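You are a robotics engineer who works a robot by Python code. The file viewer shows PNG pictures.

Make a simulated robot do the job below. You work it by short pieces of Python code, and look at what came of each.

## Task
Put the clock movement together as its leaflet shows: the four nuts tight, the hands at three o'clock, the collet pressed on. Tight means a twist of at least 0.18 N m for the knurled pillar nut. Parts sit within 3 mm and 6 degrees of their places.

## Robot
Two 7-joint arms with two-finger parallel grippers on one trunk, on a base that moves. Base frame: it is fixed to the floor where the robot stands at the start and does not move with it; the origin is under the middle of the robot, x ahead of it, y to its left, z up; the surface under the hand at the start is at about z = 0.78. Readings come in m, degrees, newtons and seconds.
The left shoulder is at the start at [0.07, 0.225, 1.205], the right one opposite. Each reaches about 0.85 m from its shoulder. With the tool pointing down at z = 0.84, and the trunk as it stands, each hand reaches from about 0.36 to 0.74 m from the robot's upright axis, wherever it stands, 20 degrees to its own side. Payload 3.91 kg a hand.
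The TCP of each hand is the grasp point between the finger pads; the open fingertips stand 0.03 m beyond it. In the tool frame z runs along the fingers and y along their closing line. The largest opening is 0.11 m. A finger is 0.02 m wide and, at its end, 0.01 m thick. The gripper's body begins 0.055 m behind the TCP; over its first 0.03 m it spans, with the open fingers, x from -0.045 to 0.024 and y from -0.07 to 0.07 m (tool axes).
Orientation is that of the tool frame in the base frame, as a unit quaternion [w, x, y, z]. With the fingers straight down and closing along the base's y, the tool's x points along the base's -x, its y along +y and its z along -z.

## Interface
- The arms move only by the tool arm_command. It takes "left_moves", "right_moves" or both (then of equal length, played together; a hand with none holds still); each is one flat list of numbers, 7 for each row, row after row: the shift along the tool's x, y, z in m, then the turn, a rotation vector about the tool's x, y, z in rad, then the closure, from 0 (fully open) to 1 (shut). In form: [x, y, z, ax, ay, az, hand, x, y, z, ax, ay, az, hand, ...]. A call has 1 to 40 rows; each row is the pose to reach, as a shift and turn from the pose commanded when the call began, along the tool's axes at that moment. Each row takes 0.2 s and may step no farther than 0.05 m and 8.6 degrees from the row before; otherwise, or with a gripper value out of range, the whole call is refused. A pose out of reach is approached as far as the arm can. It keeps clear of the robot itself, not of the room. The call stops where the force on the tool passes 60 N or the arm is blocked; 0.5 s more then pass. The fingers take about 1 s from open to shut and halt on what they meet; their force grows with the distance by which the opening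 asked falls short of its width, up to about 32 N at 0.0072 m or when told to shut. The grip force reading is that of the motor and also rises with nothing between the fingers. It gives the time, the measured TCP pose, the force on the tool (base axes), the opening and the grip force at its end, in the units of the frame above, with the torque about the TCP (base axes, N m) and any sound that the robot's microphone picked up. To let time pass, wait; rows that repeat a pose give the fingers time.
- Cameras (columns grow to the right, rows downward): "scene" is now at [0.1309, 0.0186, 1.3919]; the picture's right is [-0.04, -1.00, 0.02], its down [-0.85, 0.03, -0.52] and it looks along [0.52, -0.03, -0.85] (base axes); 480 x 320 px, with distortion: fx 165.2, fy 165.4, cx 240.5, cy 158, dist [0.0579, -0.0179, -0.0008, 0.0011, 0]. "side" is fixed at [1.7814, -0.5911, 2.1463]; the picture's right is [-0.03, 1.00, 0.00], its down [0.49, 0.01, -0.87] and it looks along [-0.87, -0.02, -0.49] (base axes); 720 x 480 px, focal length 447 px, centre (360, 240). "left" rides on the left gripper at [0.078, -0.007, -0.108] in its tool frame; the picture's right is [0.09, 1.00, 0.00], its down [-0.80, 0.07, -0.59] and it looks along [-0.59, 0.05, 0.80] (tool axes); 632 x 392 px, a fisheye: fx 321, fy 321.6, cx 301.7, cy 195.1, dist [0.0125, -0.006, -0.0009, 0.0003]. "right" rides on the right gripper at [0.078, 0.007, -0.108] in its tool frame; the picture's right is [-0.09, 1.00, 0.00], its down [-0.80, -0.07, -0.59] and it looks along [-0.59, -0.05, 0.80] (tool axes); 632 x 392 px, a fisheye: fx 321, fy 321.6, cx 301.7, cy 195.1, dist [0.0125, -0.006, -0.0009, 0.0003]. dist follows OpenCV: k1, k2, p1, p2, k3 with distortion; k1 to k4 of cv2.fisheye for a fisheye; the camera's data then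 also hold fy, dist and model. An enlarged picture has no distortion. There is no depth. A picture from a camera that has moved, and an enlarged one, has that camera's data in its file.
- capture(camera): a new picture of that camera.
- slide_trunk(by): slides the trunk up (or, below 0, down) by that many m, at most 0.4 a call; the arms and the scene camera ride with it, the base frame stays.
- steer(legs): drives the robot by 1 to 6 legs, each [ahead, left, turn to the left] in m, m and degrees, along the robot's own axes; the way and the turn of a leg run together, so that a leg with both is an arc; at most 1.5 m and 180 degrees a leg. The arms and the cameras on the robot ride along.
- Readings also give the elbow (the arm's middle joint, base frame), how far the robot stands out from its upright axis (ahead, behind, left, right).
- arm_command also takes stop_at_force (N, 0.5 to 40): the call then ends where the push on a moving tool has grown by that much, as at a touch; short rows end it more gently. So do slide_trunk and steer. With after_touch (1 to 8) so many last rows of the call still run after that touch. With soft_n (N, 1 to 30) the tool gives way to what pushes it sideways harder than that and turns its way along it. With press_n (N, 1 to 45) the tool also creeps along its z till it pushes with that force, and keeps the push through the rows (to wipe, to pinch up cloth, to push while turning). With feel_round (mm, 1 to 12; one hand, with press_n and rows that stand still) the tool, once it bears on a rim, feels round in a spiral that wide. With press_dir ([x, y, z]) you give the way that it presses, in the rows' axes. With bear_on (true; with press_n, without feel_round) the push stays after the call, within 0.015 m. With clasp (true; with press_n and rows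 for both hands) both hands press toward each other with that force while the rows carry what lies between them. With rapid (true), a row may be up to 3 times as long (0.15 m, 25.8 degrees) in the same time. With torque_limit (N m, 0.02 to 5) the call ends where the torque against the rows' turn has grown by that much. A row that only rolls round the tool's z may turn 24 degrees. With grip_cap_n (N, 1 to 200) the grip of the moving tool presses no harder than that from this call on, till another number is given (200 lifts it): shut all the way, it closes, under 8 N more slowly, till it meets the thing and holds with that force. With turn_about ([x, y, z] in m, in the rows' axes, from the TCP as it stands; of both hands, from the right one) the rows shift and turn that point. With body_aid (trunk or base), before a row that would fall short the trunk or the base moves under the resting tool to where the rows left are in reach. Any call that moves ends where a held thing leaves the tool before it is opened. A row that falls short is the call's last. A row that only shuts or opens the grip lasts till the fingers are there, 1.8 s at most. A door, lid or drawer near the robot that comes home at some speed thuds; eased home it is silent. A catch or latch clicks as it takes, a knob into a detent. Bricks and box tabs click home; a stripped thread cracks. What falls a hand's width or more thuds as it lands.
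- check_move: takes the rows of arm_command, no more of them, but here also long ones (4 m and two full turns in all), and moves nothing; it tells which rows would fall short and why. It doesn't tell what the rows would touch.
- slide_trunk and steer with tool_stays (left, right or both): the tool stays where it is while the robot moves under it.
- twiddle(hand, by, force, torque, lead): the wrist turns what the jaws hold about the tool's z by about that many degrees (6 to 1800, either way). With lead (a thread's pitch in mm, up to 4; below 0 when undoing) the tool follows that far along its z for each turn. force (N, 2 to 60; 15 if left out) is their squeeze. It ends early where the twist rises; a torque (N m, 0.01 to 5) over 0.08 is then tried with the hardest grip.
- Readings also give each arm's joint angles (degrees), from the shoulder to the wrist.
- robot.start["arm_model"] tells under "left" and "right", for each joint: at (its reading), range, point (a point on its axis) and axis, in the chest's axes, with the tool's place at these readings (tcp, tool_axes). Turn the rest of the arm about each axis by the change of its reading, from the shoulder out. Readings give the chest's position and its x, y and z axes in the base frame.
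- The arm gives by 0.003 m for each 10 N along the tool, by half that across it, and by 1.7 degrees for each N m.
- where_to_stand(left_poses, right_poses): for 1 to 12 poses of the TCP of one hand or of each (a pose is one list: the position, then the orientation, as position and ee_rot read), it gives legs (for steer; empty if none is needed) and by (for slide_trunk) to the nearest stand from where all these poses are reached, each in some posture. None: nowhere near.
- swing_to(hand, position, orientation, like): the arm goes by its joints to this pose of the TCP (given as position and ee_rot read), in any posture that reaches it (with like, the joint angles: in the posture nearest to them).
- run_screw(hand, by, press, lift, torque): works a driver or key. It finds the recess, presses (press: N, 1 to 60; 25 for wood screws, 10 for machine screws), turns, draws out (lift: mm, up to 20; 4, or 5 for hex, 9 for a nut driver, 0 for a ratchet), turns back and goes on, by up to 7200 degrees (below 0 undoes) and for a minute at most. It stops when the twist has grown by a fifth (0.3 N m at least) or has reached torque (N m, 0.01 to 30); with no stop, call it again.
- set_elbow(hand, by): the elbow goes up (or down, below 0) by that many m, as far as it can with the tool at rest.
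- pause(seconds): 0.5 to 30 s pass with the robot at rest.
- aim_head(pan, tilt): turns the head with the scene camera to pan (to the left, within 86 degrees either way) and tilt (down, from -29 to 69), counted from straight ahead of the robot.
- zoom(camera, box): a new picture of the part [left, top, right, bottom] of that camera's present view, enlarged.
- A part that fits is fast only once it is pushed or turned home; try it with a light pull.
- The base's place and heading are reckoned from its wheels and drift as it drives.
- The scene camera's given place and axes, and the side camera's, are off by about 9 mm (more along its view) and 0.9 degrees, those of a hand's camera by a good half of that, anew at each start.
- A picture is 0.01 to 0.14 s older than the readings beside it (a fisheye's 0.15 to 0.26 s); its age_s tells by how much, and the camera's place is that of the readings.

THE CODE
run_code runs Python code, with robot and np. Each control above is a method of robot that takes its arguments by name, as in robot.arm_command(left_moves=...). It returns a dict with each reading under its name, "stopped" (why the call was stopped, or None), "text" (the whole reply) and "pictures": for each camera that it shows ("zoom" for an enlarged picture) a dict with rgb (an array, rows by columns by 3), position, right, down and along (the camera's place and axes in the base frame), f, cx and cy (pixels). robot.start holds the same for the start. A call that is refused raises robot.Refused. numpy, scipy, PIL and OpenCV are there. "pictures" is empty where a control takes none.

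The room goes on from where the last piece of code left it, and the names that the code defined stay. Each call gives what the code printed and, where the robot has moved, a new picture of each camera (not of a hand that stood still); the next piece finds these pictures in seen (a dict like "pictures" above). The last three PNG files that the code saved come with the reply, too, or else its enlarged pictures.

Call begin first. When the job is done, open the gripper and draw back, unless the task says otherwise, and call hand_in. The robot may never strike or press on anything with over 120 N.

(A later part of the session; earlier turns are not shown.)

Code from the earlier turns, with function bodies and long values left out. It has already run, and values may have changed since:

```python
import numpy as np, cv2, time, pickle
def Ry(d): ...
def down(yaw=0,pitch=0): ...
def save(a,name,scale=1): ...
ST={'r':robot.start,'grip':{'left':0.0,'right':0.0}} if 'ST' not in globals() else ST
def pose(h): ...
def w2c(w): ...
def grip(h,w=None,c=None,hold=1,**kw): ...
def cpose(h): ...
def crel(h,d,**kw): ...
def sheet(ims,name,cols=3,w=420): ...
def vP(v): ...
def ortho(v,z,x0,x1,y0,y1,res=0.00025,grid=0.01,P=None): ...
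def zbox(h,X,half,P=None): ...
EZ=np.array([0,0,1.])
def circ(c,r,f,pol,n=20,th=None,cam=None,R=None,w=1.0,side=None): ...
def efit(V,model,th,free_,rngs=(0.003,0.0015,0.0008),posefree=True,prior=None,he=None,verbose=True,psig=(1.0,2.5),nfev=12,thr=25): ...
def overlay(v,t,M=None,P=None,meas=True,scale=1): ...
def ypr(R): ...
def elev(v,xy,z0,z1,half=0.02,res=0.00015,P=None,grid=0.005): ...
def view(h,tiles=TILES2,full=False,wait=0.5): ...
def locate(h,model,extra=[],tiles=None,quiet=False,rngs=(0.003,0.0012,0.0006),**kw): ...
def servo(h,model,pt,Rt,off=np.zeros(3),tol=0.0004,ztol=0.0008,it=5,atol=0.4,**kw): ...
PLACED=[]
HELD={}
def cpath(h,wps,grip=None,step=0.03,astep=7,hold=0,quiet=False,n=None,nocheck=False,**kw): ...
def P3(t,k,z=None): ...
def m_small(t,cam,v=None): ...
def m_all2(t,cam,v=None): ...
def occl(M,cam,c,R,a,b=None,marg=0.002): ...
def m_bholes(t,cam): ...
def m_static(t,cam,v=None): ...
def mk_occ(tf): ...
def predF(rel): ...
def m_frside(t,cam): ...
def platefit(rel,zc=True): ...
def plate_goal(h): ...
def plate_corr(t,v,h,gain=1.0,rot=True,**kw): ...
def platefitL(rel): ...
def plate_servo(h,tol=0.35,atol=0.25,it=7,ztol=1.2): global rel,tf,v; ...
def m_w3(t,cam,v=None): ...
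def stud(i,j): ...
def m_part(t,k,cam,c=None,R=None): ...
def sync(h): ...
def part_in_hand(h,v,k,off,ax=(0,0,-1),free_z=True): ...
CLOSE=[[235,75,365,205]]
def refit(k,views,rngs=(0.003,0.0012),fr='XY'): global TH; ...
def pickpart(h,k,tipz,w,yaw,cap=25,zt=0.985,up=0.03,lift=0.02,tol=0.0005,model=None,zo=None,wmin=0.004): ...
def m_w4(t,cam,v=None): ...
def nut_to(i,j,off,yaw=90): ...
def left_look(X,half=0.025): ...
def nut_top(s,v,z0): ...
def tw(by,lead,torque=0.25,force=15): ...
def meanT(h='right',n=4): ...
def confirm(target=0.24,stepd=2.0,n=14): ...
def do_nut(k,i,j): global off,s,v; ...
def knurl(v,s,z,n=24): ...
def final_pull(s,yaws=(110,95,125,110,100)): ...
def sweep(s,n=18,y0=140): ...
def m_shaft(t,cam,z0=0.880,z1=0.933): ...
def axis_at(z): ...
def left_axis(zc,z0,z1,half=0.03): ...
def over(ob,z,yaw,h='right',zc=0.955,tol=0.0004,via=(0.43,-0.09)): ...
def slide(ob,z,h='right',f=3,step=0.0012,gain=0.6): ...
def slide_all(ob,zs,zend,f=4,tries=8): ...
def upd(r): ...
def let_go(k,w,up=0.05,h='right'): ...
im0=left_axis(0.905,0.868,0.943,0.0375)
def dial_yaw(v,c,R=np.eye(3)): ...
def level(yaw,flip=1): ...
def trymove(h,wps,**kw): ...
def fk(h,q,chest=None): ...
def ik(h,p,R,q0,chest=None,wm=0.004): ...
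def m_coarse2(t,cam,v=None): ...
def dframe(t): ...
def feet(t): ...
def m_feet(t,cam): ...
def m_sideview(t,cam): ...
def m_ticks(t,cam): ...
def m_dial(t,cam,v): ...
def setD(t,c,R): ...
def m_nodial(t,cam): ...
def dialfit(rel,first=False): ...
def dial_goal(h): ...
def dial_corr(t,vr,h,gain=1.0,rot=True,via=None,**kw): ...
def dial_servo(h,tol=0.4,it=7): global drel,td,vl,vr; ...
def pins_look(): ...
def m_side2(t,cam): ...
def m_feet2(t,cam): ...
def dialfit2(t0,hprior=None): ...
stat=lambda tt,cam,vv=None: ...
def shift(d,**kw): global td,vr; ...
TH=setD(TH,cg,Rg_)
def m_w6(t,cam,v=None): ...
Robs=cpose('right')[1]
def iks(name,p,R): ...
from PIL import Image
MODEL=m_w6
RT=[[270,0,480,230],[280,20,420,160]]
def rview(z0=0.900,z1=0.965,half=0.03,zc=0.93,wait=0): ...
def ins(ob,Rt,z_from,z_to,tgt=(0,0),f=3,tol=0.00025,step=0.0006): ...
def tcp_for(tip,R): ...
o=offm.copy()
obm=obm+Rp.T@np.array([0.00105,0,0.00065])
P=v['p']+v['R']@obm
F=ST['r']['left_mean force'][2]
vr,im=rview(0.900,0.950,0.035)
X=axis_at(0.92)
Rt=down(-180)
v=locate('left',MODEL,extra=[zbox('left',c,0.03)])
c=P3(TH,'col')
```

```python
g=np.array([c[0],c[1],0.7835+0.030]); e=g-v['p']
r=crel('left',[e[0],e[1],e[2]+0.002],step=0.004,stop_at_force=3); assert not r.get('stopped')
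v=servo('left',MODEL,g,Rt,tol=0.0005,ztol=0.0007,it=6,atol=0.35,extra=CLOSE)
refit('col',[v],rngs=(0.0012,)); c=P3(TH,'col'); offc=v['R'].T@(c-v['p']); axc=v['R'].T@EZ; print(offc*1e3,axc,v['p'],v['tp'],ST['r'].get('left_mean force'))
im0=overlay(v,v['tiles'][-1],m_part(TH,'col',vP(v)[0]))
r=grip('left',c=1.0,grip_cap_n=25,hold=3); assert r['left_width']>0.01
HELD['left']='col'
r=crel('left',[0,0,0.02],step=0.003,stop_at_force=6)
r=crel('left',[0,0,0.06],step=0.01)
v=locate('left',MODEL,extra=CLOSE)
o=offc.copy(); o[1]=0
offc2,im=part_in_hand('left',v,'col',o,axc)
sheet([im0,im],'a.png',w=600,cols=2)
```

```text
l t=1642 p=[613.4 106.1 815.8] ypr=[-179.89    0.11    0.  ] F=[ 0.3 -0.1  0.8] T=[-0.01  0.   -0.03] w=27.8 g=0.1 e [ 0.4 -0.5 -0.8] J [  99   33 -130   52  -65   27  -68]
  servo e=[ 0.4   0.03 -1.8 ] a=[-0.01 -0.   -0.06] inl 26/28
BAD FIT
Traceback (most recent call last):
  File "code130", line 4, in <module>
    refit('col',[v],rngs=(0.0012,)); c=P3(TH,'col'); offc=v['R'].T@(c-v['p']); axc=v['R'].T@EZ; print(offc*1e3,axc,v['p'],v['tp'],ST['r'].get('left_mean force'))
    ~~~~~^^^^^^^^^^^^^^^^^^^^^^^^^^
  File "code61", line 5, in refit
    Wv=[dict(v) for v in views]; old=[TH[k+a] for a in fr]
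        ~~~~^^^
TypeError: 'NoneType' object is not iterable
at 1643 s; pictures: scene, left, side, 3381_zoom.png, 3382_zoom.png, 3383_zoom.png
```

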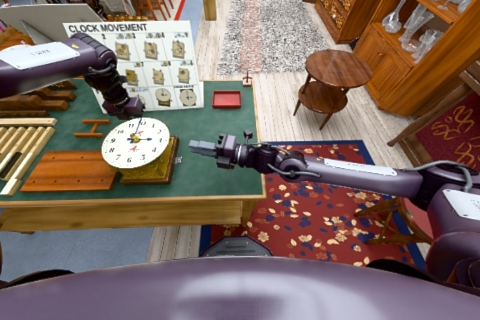

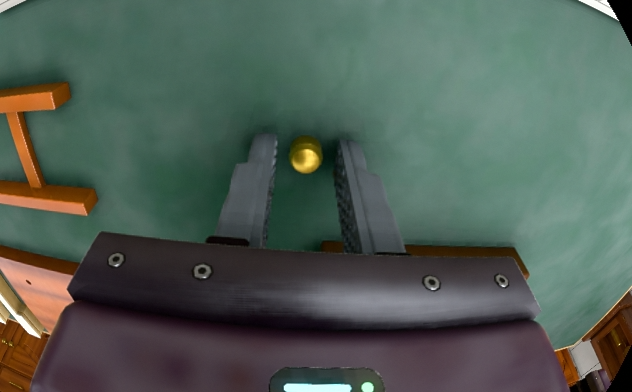

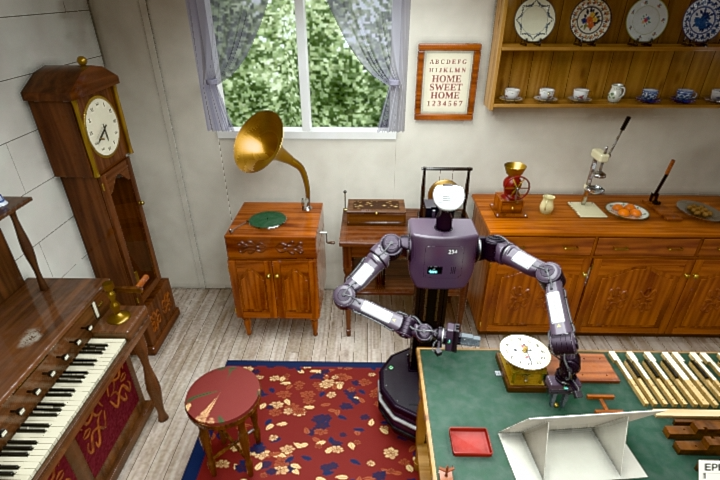

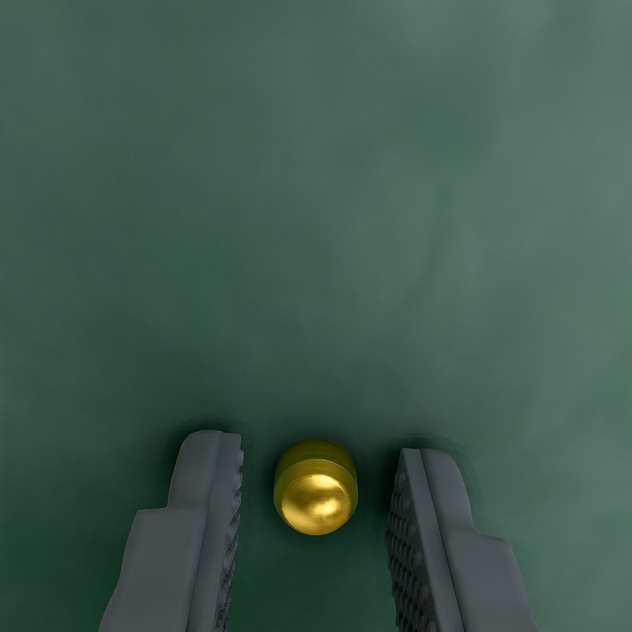

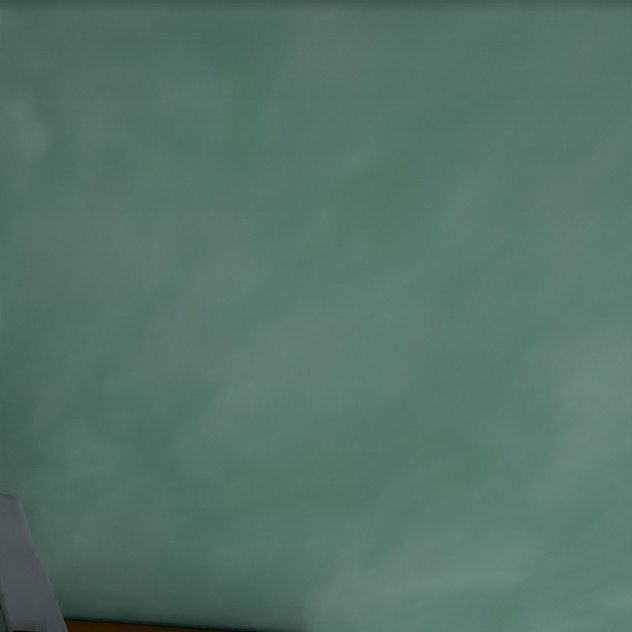

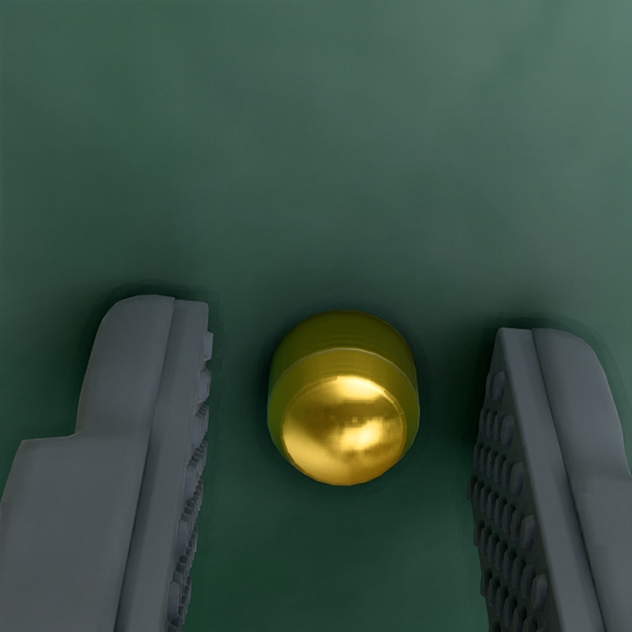

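```python
r=crel('left',[0.0003,0,-0.002],step=0.0007,stop_at_force=3)
v=locate('left',MODEL,extra=CLOSE)
offc=v['R'].T@(c-v['p']); axc=v['R'].T@EZ; print(offc*1e3,axc,v['p'],v['tp'],ST['r'].get('left_mean force'))
im0=overlay(v,v['tiles'][-1],m_part(TH,'col',vP(v)[0]))
r=grip('left',c=1.0,grip_cap_n=25,hold=3); assert r['left_width']>0.01
HELD['left']='col'
r=crel('left',[0,0,0.02],step=0.003,stop_at_force=6)
r=crel('left',[0,0,0.07],step=0.01)
v=locate('left',MODEL,extra=CLOSE)
o=offc.copy(); o[1]=0
offc2,im=part_in_hand('left',v,'col',o,axc)
sheet([im0,im],'a.png',w=600,cols=2)
```

```text
l t=1644 p=[614.5 107.3 813.3] ypr=[-179.89    0.      0.  ] F=[0.5 0.1 0.2] T=[-0.01 -0.01  0.01] w=27.8 g=0.1 e [ 1.2  0.7 -1.3] J [  99   33 -130   51  -65   27  -68]
  vis p=[612.15 110.13 813.02] ypr=[-179.94   -0.01   -0.01] inl 25/28 sd=[0.66 0.47 0.99] vs cmd [-1.2  3.5 -1.6]
[ 0.3881  1.0061 18.3499] [-0.0001 -0.0002 -1.    ] [0.6121 0.1101 0.813 ] [0.6141 0.1084 0.8139] [0.1, 0.04, -0.06]
l t=1646 p=[614.3 108.5 814.1] ypr=[-179.89   -0.23    0.11] F=[-0.1 -0.7  0.7] T=[0.   0.02 0.03] w=14.9 g=21.9
l t=1648 p=[614.1 106.7 832.9] ypr=[-179.89   -0.11    0.11] F=[ 0.2  0.3 -0.2] T=[ 0.02 -0.03  0.03] w=14.9 g=22.2 e [ 0.8  0.1 -1.7] J [ 101   33 -130   52  -67   28  -69]
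l t=1649 p=[613.  106.4 902. ] ypr=[180.    -0.11   0.11] F=[-0.5 -0.3  0.2] T=[ 0.01 -0.03 -0.04] w=14.9 g=21.9 e [-0.3 -0.2 -2.6] J [ 109   34 -130   53  -75   30  -72]
  vis p=[613.2  108.58 904.44] ypr=[179.8   -0.15   0.19] inl 67/68 sd=[0.46 0.91 0.47] vs cmd [-0.1  2.  -0.1]
  in hand [-0.07  0.13 18.31] 8 8
at 1650 s; pictures: scene, left, side, a.png
```

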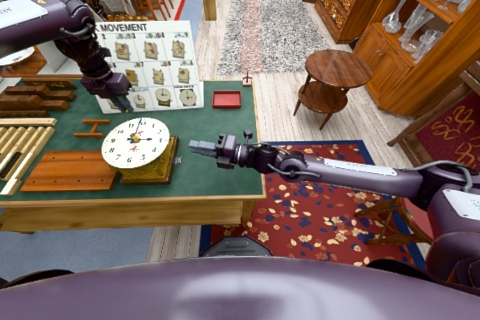

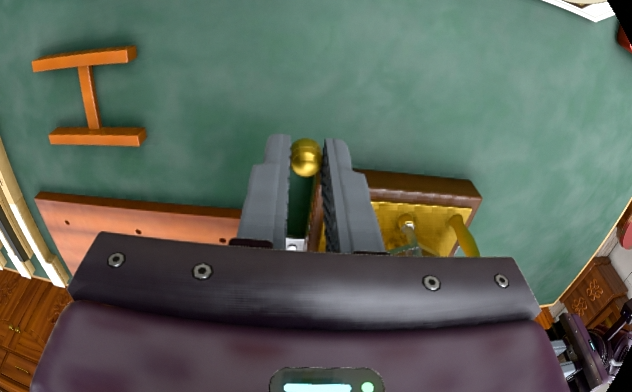

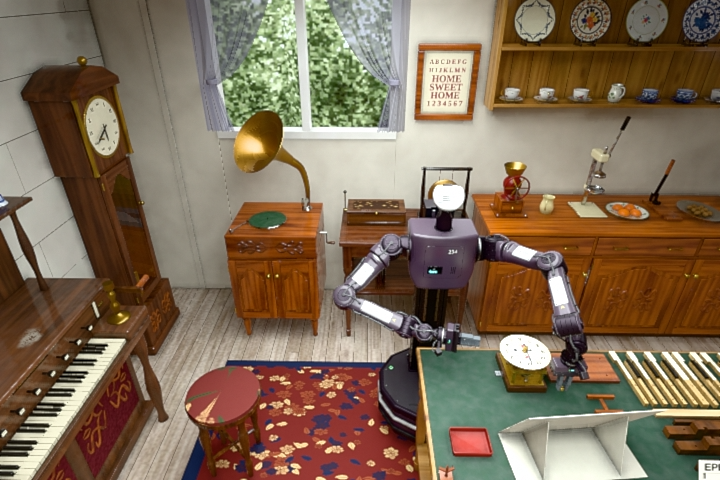

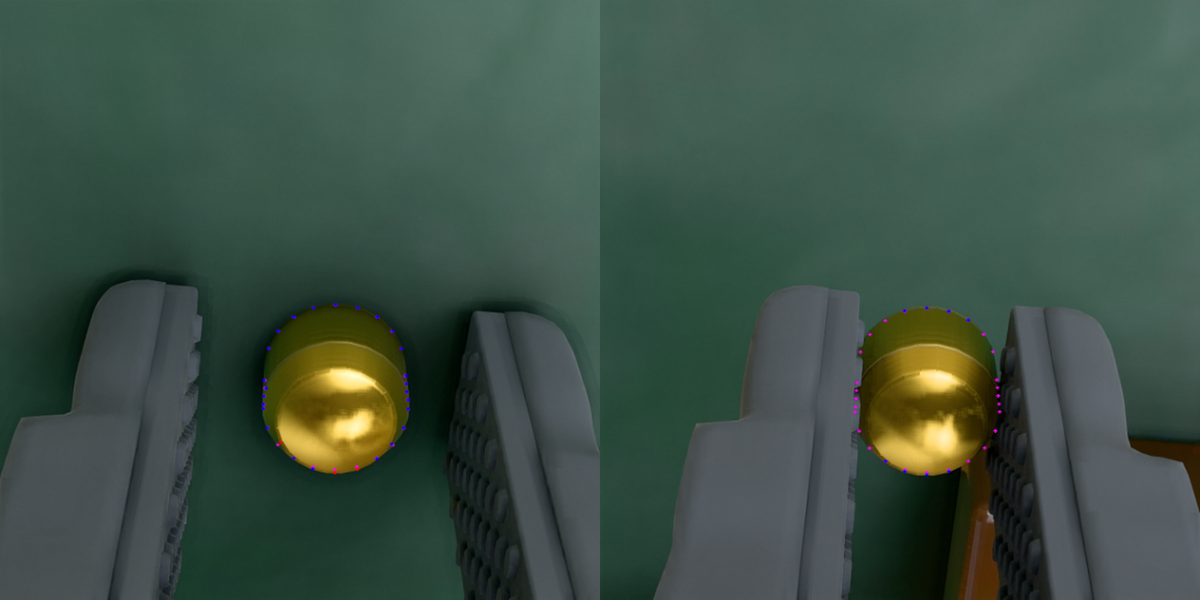

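```python
obc=np.array([-0.0001,0.0001,0.0317])
top=axis_at(0.947)-Rt@obc+[0.001,-0.003,0]
cpath('left',[([0.60,0.105,0.955],Rt),([0.52,0.08,0.982],Rt),(top,Rt)],step=0.015)
v=locate('left',MODEL,extra=CLOSE); e=axis_at(0.943)-(v['p']+v['R']@obc)
crel('left',e,step=0.002,stop_at_force=3)
v=servo('left',MODEL,axis_at(0.9415),Rt,off=obc,tol=0.0004,ztol=0.001,it=6,atol=0.35,extra=CLOSE)
vr,im=rview(0.905,0.955,0.025)
sheet([im,overlay(v,v['tiles'][-1],circ(v['p']+v['R']@obc,0.008,0,0,30))],'a.png',w=700,cols=2); print((v['p']+v['R']@obc)*1e3)
```

```text
l t=1653 p=[457.9  16.  978.3] ypr=[-179.89   -0.11    0.11] F=[0.2 0.8 0.3] T=[-0.01 -0.03  0.  ] w=14.9 g=21.6 e [-0.5 -0.1 -0.4] J [ 136   52 -130  108  -80   24  -42]
  vis p=[455.59  19.18 980.06] ypr=[179.8   -0.07   0.21] inl 201/244 sd=[0.21 0.15 0.13] vs cmd [-2.8  3.1  1.4]
l t=1655 p=[459.9  15.5 972.8] ypr=[-179.89   -0.23    0.11] F=[-0.2 -0.7 -0.4] T=[ 0.03 -0.01  0.  ] w=14.9 g=21.7 e [-0.3 -0.5 -0.5] J [ 135   52 -130  108  -80   24  -42]
  servo e=[-1.38  0.43 -1.06] a=[ 0.28 -0.01  0.16] inl 214/218
  servo e=[-0.48 -0.29 -0.43] a=[-0.19 -0.04  0.16] inl 212/219
  servo e=[-0.53  0.11  0.26] a=[-0.18 -0.06  0.18] inl 215/218
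  servo e=[-0.57  0.08  0.21] a=[-0.18 -0.06  0.17] inl 216/219
  servo e=[0.83 0.07 0.58] a=[-0.17 -0.04  0.16] inl 217/220
  servo e=[ 0.6  -0.15 -0.18] a=[-0.18 -0.03  0.15] inl 214/221
  servo e=[-0.52  0.25 -0.53] a=[-0.18 -0.04  0.17] inl 214/219
  right fit 72 90 [ 467.6 -299.2  911.7]
[457.7655  18.6964 942.0318]
at 1661 s; pictures: scene, left, side, a.png
```

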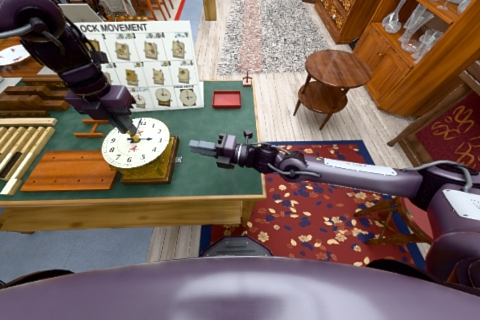

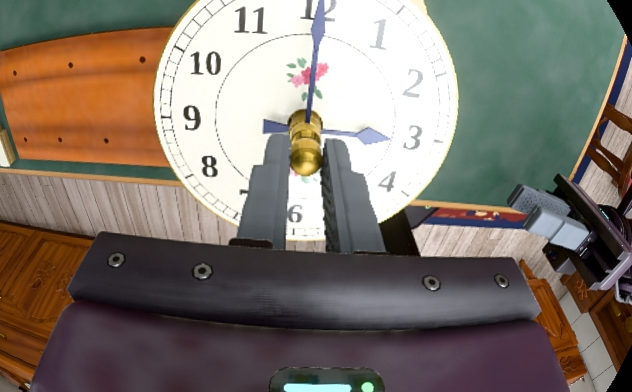

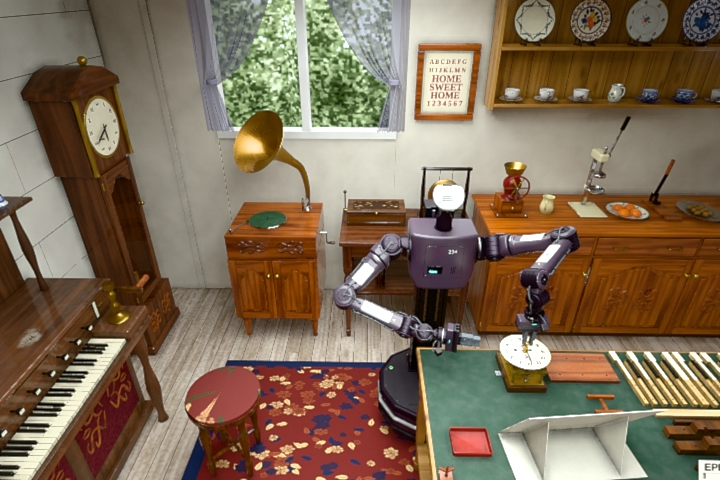

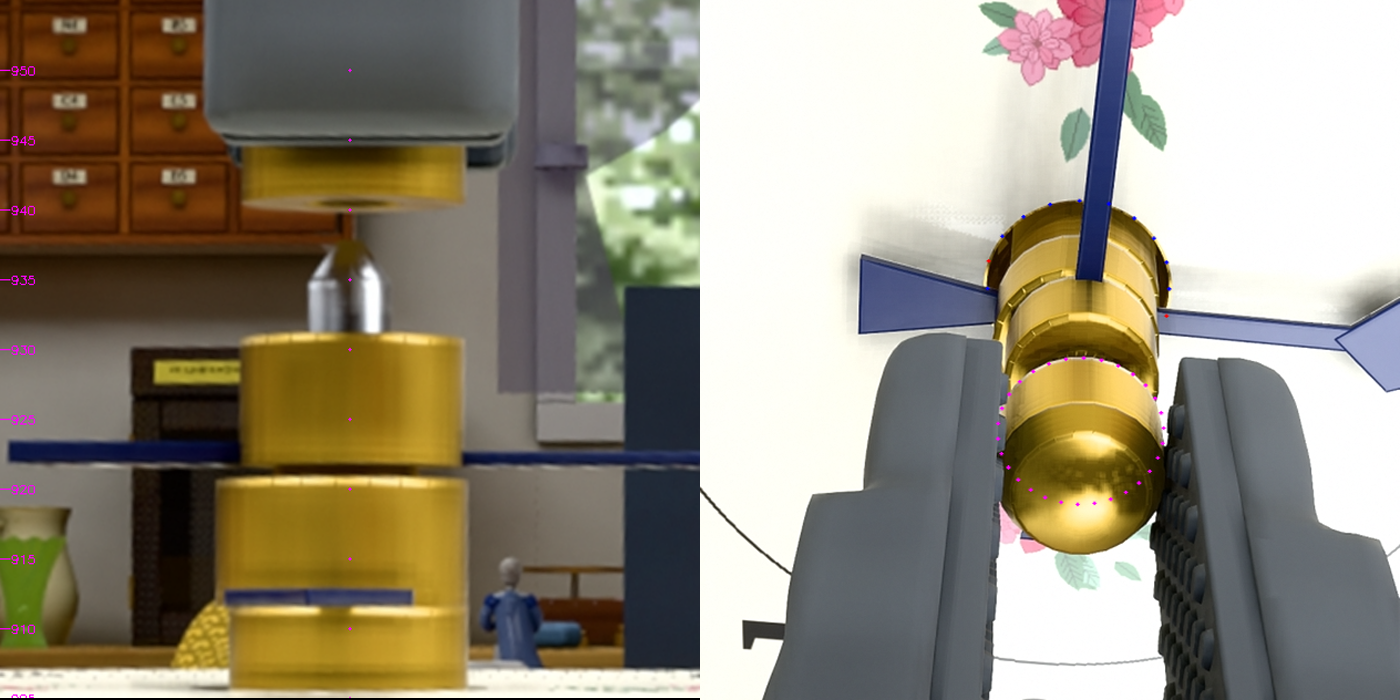

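```python
obc=np.array([-0.0003,0.0001,0.0332])
r=grip('left',c=1.0,grip_cap_n=200,hold=3)
v=servo('left',MODEL,axis_at(0.9385)-[0.0001,0.0002,0],Rt,off=obc,tol=0.00035,ztol=0.001,it=7,atol=0.4,extra=CLOSE)
r=crel('left',[0,0,-0.0095],step=0.0005,stop_at_force=3)
v=locate('left',MODEL,extra=CLOSE,quiet=True); P=v['p']+v['R']@obc; print(P*1e3,ypr(v['R']),ST['r'].get('left_mean force'))
vr,im=rview(0.905,0.955,0.025)
sheet([im,overlay(v,v['tiles'][-1],circ(P,0.008,0,0,30))],'a.png',w=700,cols=2)
```

```text
l t=1662 p=[459.5  16.4 972. ] ypr=[-179.88   -0.23   -0.34] F=[ 0.3 -0.4 -0.7] T=[ 0.01 -0.02  0.  ] w=14.9 g=22.3
  servo e=[-0.42  0.01 -2.02] a=[-0.18 -0.03  0.16] inl 213/217
  servo e=[ 0.4  -0.49  0.41] a=[-0.19 -0.04  0.17] inl 212/216
  servo e=[ 0.33 -0.44  0.33] a=[-0.18 -0.04  0.16] inl 214/218
  servo e=[-0.69  0.97  0.02] a=[-0.19 -0.05  0.18] inl 215/218
  servo e=[ 0.03 -0.46  0.28] a=[-0.17 -0.05  0.16] inl 213/219
  servo e=[ 0.94 -0.14 -0.11] a=[-0.18 -0.02  0.16] inl 213/220
  servo e=[-0.12  0.26  0.54] a=[-0.19 -0.03  0.17] inl 213/218
(resync) l t=1673 p=[460.5  14.8 963.4] ypr=[-179.88   -0.23   -0.34] F=[-0.2  0.1 -0.2] T=[ 0.03  0.04 -0.02] w=14.9 g=22.0 STOP:stopped in row 19 (left hand): the force on the tool changed by as much as was asked; the commanded pose now lies on the row's line, as far along as the tool got e [ 1.5 -0.9  1.5] J [ 134   52 -130  108  -79   22  -41]
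[457.7665  18.1589 930.8537] [179.8003  -0.0626  -0.1651] [-0.43, 0.36, 0.4]
  right fit 68 90 [ 467.8 -299.3  911.8]
at 1674 s; pictures: scene, left, side, a.png
```

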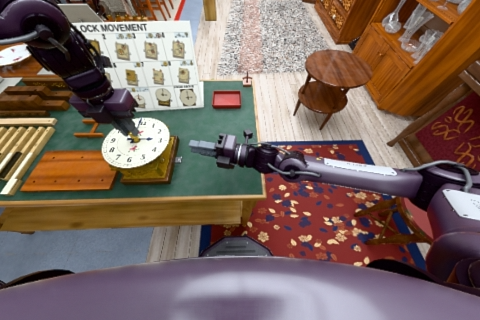

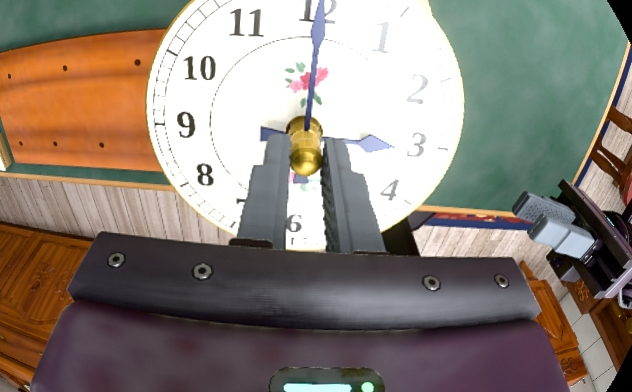

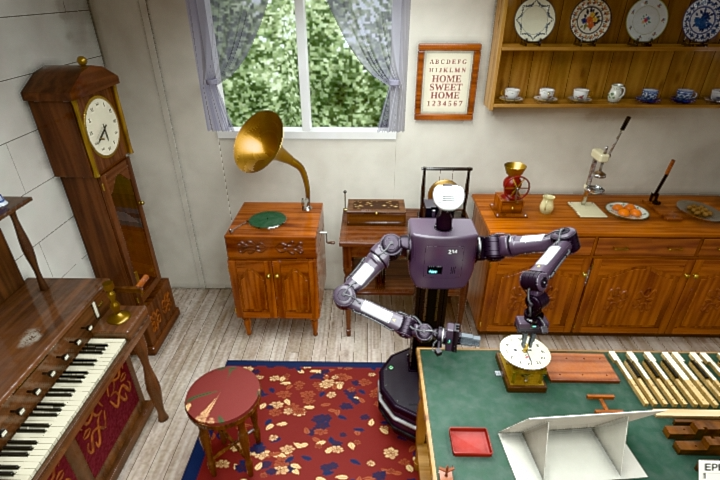

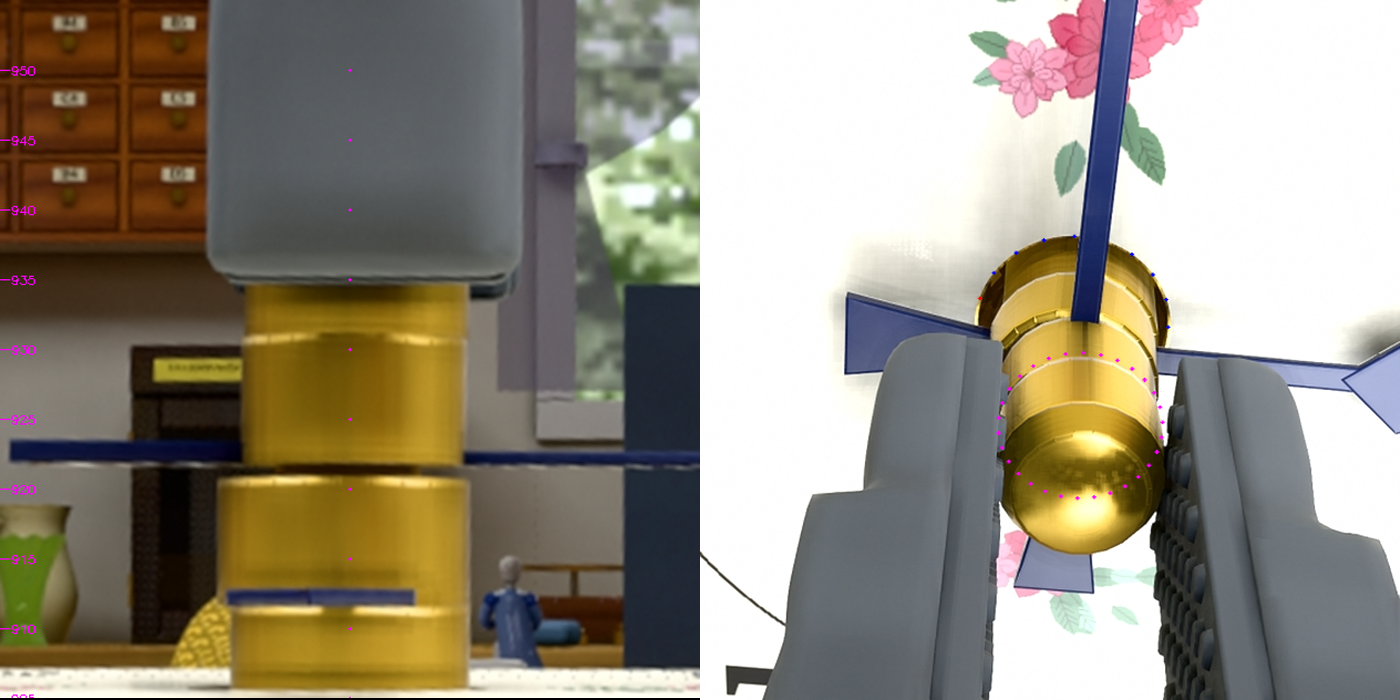

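```python
def state(tag=''):
    v=locate('left',MODEL,extra=CLOSE,quiet=True); P=v['p']+v['R']@obc; print(tag,np.round(P*1e3,2),np.round(ypr(v['R']),2),ST['r'].get('left_mean force'),'g',ST['r']['left_grasp_force'],ST['r']['left_width']); return v,P
crel('left',[-0.0004,0.0005,0],step=0.0005,quiet=True)
r=robot.arm_command(left_moves=[0,0,0,0,0,0,1.0]*12,press_n=12); print(r['text'][:900]); upd(r)
v,P=state('after press')
vr,im=rview(0.905,0.955,0.025)
sheet([im,overlay(v,v['tiles'][-1],circ(P,0.008,0,0,30))],'a.png',w=700,cols=2); print(cpose('left')[0],pose('left')[0])
```

```text
time_s: 1677.1
left_position: [0.459, 0.0154, 0.9618]
left_ee_rot: [-0.003, 1.0, 0.0, 0.002]
left_wrist_force: [0.6, 0.6, 11.9]
left_mean force: [-0.59, 0.33, 10.98]
left_torque: [0.04, 0.04, 0.01]
left_width: 0.0149
left_grasp_force: 21.8
left_joint angles: [133.4, 52.4, -130.1, 108.2, -78.8, 22.0, -41.2]
left_elbow: [0.2192, 0.1805, 1.2627]
right_position: [0.4177, -0.1824, 0.9186]
right_ee_rot: [0.708, -0.699, 0.075, -0.073]
right_wrist_force: [-0.2, -0.6, -0.7]
right_mean force: [0.1, -0.02, 0.02]
right_torque: [0.03, 0.0, 0.04]
right_width: 0.016
right_grasp_force: 0.0
right_joint angles: [50.9, 44.7, -88.8, 113.3, 7.4, 12.1, -36.2]
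right_elbow: [0.2515, -0.6957, 0.9955]
left joints allow a turn about the tool's z of: [130.0, -210.0]
trunk travel left (down, up): [-0.633, 0.307]
robot x, y, heading: [0.0044, -0.2763, 0.2]
stands out: [0.562, 0.265, 0.533, 0.486]
chest position: [0.0
  >> {'heard': 'snap'}
after press [457.29  18.54 930.82] [179.84   0.23  -0.22] [-0.39, 0.37, 12.4] g 22.5 0.0149
  right fit 69 86 [ 467.3 -299.6  911.9]
[0.4601 0.0153 0.9644] [0.459  0.0154 0.9618]
at 1678 s; pictures: scene, side, a.png
```

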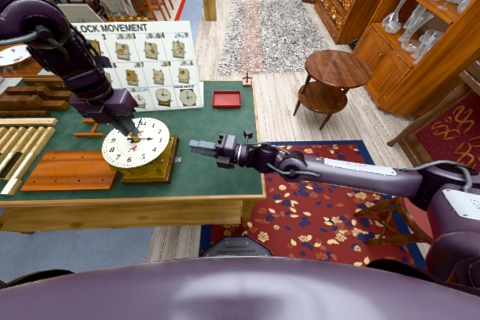

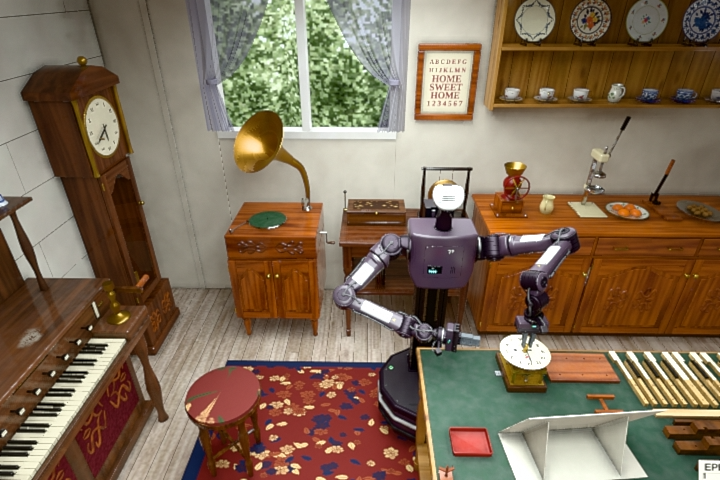

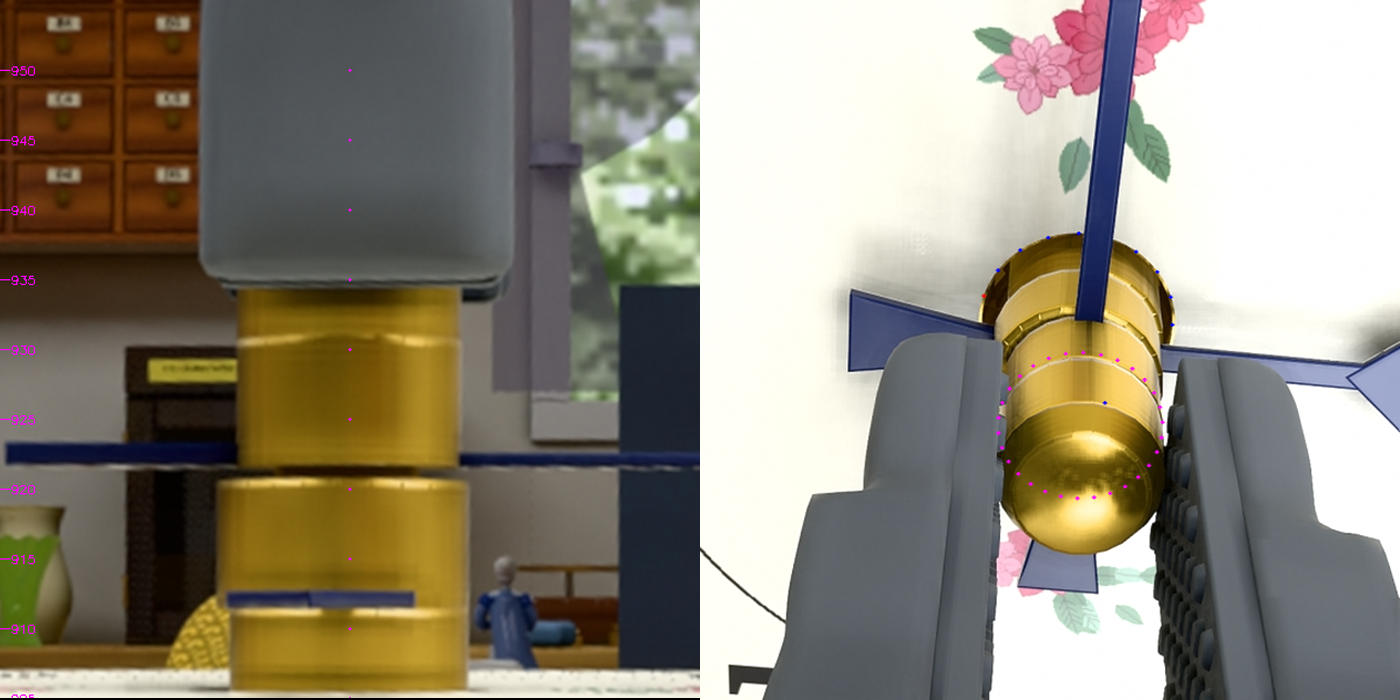

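```python
r=crel('left',[0,0,0.003],step=0.0006,quiet=True)
v,P=state('eased')
for i in range(7):
    r=crel('left',[0,0,0.0007],step=0.0007,quiet=True); v,P=state('pull%d'%i)
    if ST['r']['left_mean force'][2]<-2.2 or P[2]>0.9335: break
vr,im=rview(0.905,0.955,0.025)
sheet([im,overlay(v,v['tiles'][-1],circ(P,0.008,0,0,30))],'a.png',w=700,cols=2)
```

```text
eased [457.35  18.84 930.83] [179.82   0.06  -0.15] [-0.36, 0.13, 5.7] g 22.2 0.0149
(resync) l t=1680 p=[458.9  15.7 962.2] ypr=[180.     0.    -0.23] F=[ 1.5 -0.9  4.1] T=[-0.08  0.01  0.01] w=14.9 g=21.8 e [-1.2  0.4 -5.9] J [ 134   53 -130  108  -79   22  -41]
pull0 [457.06  18.78 931.14] [179.8    0.12  -0.06] [0.13, -0.49, 4.18] g 21.9 0.0149
pull1 [457.29  18.85 931.19] [179.81   0.04  -0.04] [0.03, -0.91, 2.91] g 22.1 0.0149
pull2 [456.71  18.98 931.15] [179.82   0.08  -0.03] [0.51, -1.04, 1.27] g 21.6 0.0149
pull3 [456.57  19.06 931.19] [179.84   0.07  -0.02] [0.27, -1.27, 1.22] g 22.0 0.0149
pull4 [457.35  19.24 931.23] [179.84  -0.13   0.  ] [-0.49, -1.27, -0.8] g 22.1 0.0149
pull5 [457.43  19.22 931.88] [179.85  -0.09  -0.15] [-0.59, 0.07, -2.15] g 22.1 0.0149
pull6 [457.46  19.11 931.99] [179.84  -0.1   -0.17] [-0.25, 0.26, -3.87] g 22.3 0.0149
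  right fit 67 90 [ 467.6 -298.9  911.8]
at 1685 s; pictures: scene, side, a.png
```

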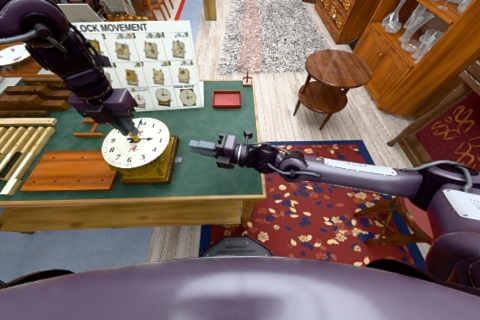

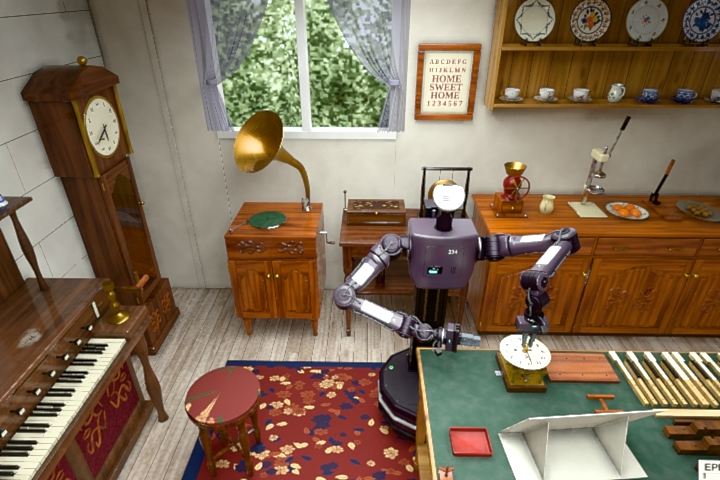

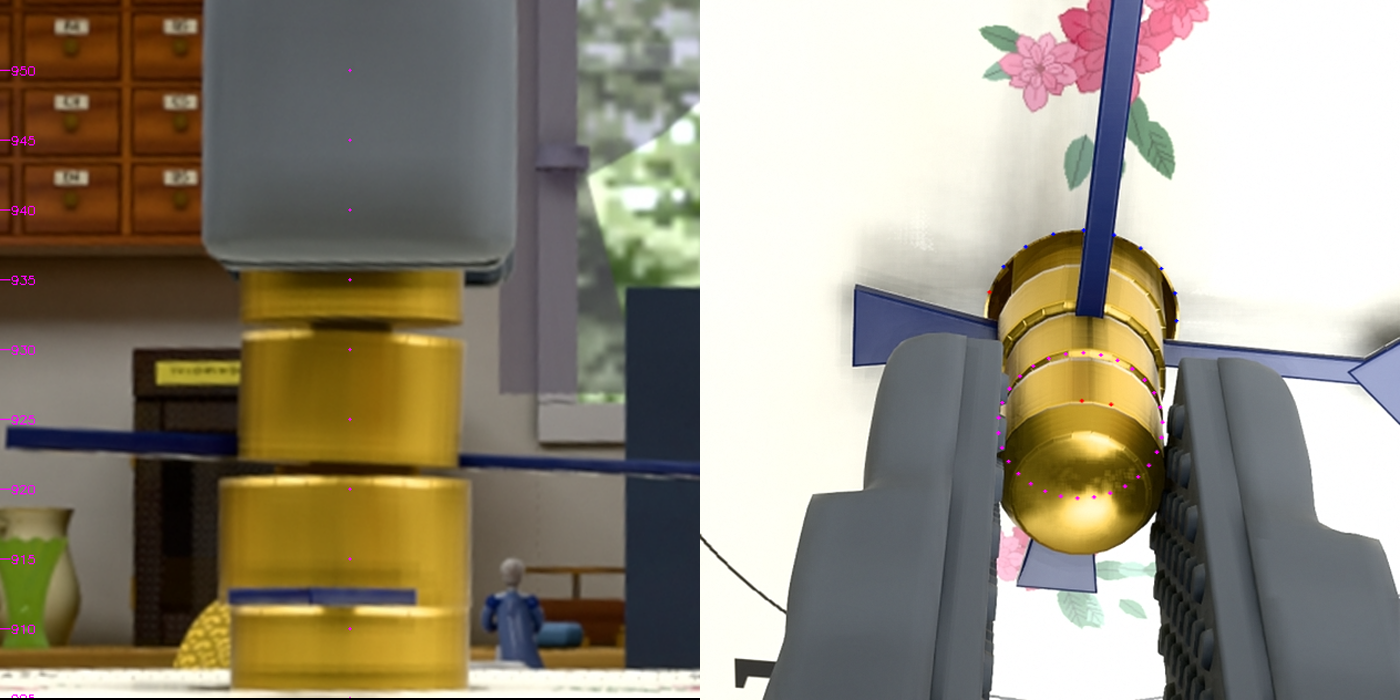

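```python
for i in range(9):
    r=crel('left',[0,0,-0.0008],step=0.0008,quiet=True); v,P=state('down%d'%i)
    if ST['r']['left_mean force'][2]>3.0: break
vr,im0=rview(0.905,0.955,0.03)
r=crel('left',[0,0,0.0007],step=0.0007,quiet=True); v,P=state('ease')
grip('left',0.028,hold=2); HELD['left']=None; PLACED.append('col')
r=crel('left',[0,0,0.03],step=0.004,stop_at_force=4)
v=locate('left',MODEL,extra=CLOSE,quiet=True)
vr,im=rview(0.900,0.950,0.035)
X=axis_at(0.92)
sheet([im0,im,ortho(v,0.9225,X[0]-0.04,X[0]+0.095,X[1]-0.07,X[1]+0.04,0.0002)],'a.png',w=600,cols=3)
```

```text
down0 [457.48  18.92 931.96] [179.83  -0.08  -0.2 ] [-0.29, 0.38, -1.63] g 22.2 0.015
down1 [457.49  19.25 931.39] [179.82  -0.07  -0.1 ] [-0.71, -0.53, 0.18] g 22.3 0.015
down2 [457.17  19.31 931.18] [179.83   0.04  -0.06] [0.43, -0.83, 0.19] g 22.5 0.015
down3 [457.17  19.35 931.19] [179.83   0.02  -0.03] [0.14, -1.1, 1.18] g 22.6 0.015
down4 [456.77  19.35 931.15] [179.84   0.11  -0.07] [0.28, -1.55, 3.67] g 22.4 0.015
  right fit 73 92 [ 467.4 -299.5  911.7]
ease [456.77  19.33 931.19] [179.84   0.11  -0.07] [0.0, -1.05, 3.61] g 22.1 0.015
l t=1692 p=[459.4  17.  961.2] ypr=[-179.89   -0.11   -0.23] F=[ 0.6 -0.1  0.4] T=[ 0.01 -0.01 -0.04] w=28.0 g=0.1
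l t=1694 p=[459.   16.6 991.8] ypr=[-179.89   -0.11   -0.23] F=[-0.9 -0.4  1.2] T=[ 0.04 -0.04 -0.02] w=28.0 g=0.0 e [ 0.1  0.9 -2.3] J [ 139   51 -132  108  -80   26  -42]
  right fit 73 93 [ 467.5 -299.   911.8]
at 1695 s; pictures: scene, left, side, a.png
```

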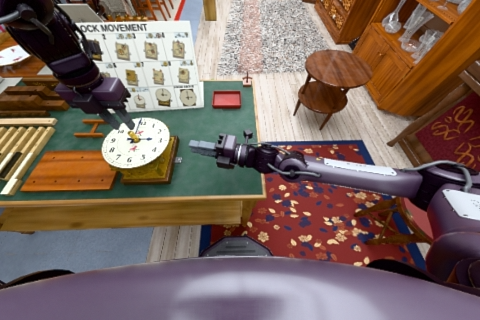

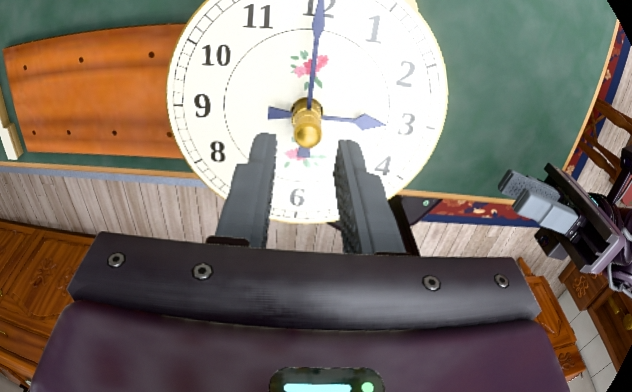

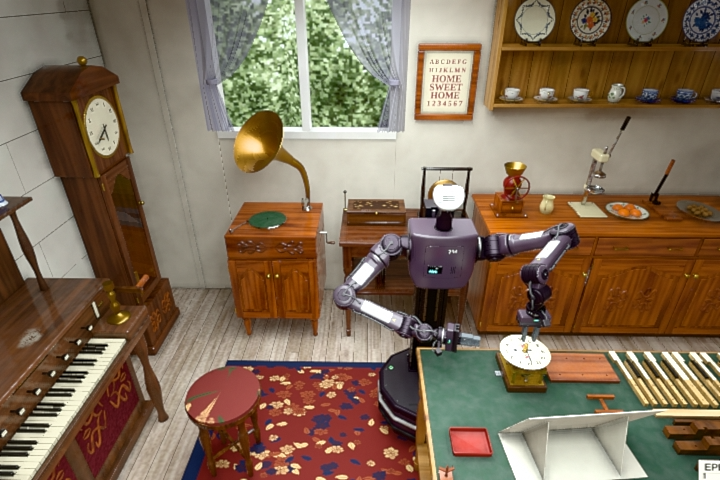

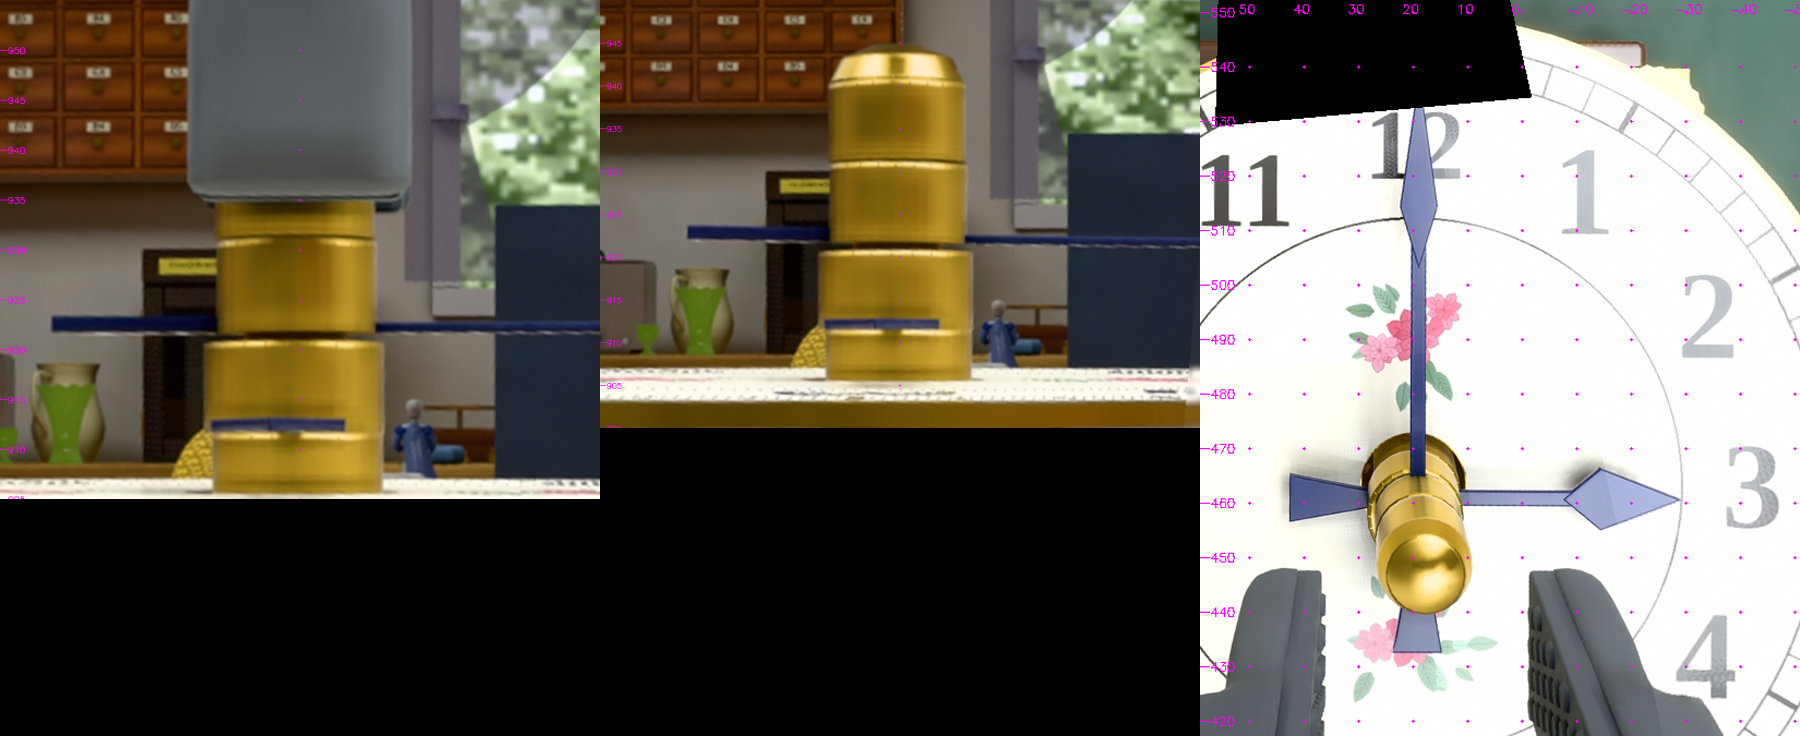

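```python
vr3=view('right',tiles=[RT[0],[300,0,420,120],[300,70,420,190]],wait=0)
efit([vr3],lambda t,c,v:occl(m_side2(t,c),c,*dframe(t),0.095),TH,[],thr=7,psig=(3,4),verbose=False)
imS=elev(vr3,axis_at(0.87)[:2],0.80,0.955,0.105,0.00018)
sync('right'); cpath('right',[([0.42,-0.30,0.95],Robs),([0.43,-0.48,0.98],level(88,-1))],step=0.03,grip=0.0)
sync('left'); cpath('left',[([0.45,-0.03,1.005],down(-170)),([0.43,-0.12,1.04],down(-130,-10)),([0.42,-0.15,1.06],down(-95,-20))],step=0.02,grip=0.0)
r=robot.pause(seconds=3); upd(r); print(r['left_width'],r['right_width'],r['left_position'],r['right_position'],r['left_mean force'],r['right_mean force'])
save(imS,'a.png')
z=robot.zoom(camera='scene',box=[85,95,195,195]); Image.fromarray(z['pictures']['zoom']['rgb']).save('b.png')
s0=robot.start['pictures']['side']['rgb']; s1=robot.capture(camera='side')['pictures']['side']['rgb']
Image.fromarray(np.vstack([s0[300:480,380:720],s1[300:480,380:720]])).resize((1020,1080),Image.LANCZOS).save('c.png')
```

```text
r t=1698 p=[ 428.7 -481.1  975.9] ypr=[177.73  -0.17 -90.32] F=[ 0.8 -0.3  0. ] T=[0.03 0.   0.02] w=109.6 g=0.0 e [-1.3 -1.1 -4.1] J [ 53  85 -78 109   1  64 -24]
l t=1702 p=[ 420.  -151.2 1056.9] ypr=[-95.05 -19.9   -0.27] F=[ 0.4  0.3 -0.2] T=[-0.01  0.   -0.02] w=110.0 g=0.1 e [ 0.  -1.2 -3.1] J [ 136   48 -113  116  -67   41   69]
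0.11 0.1096 [0.4193, -0.1501, 1.0586] [0.4294, -0.4798, 0.9772] [0.05, 0.01, 0.02] [-0.12, -0.01, 0.05]
at 1704 s; pictures: scene, right, left, side, a.png, b.png, c.png
```

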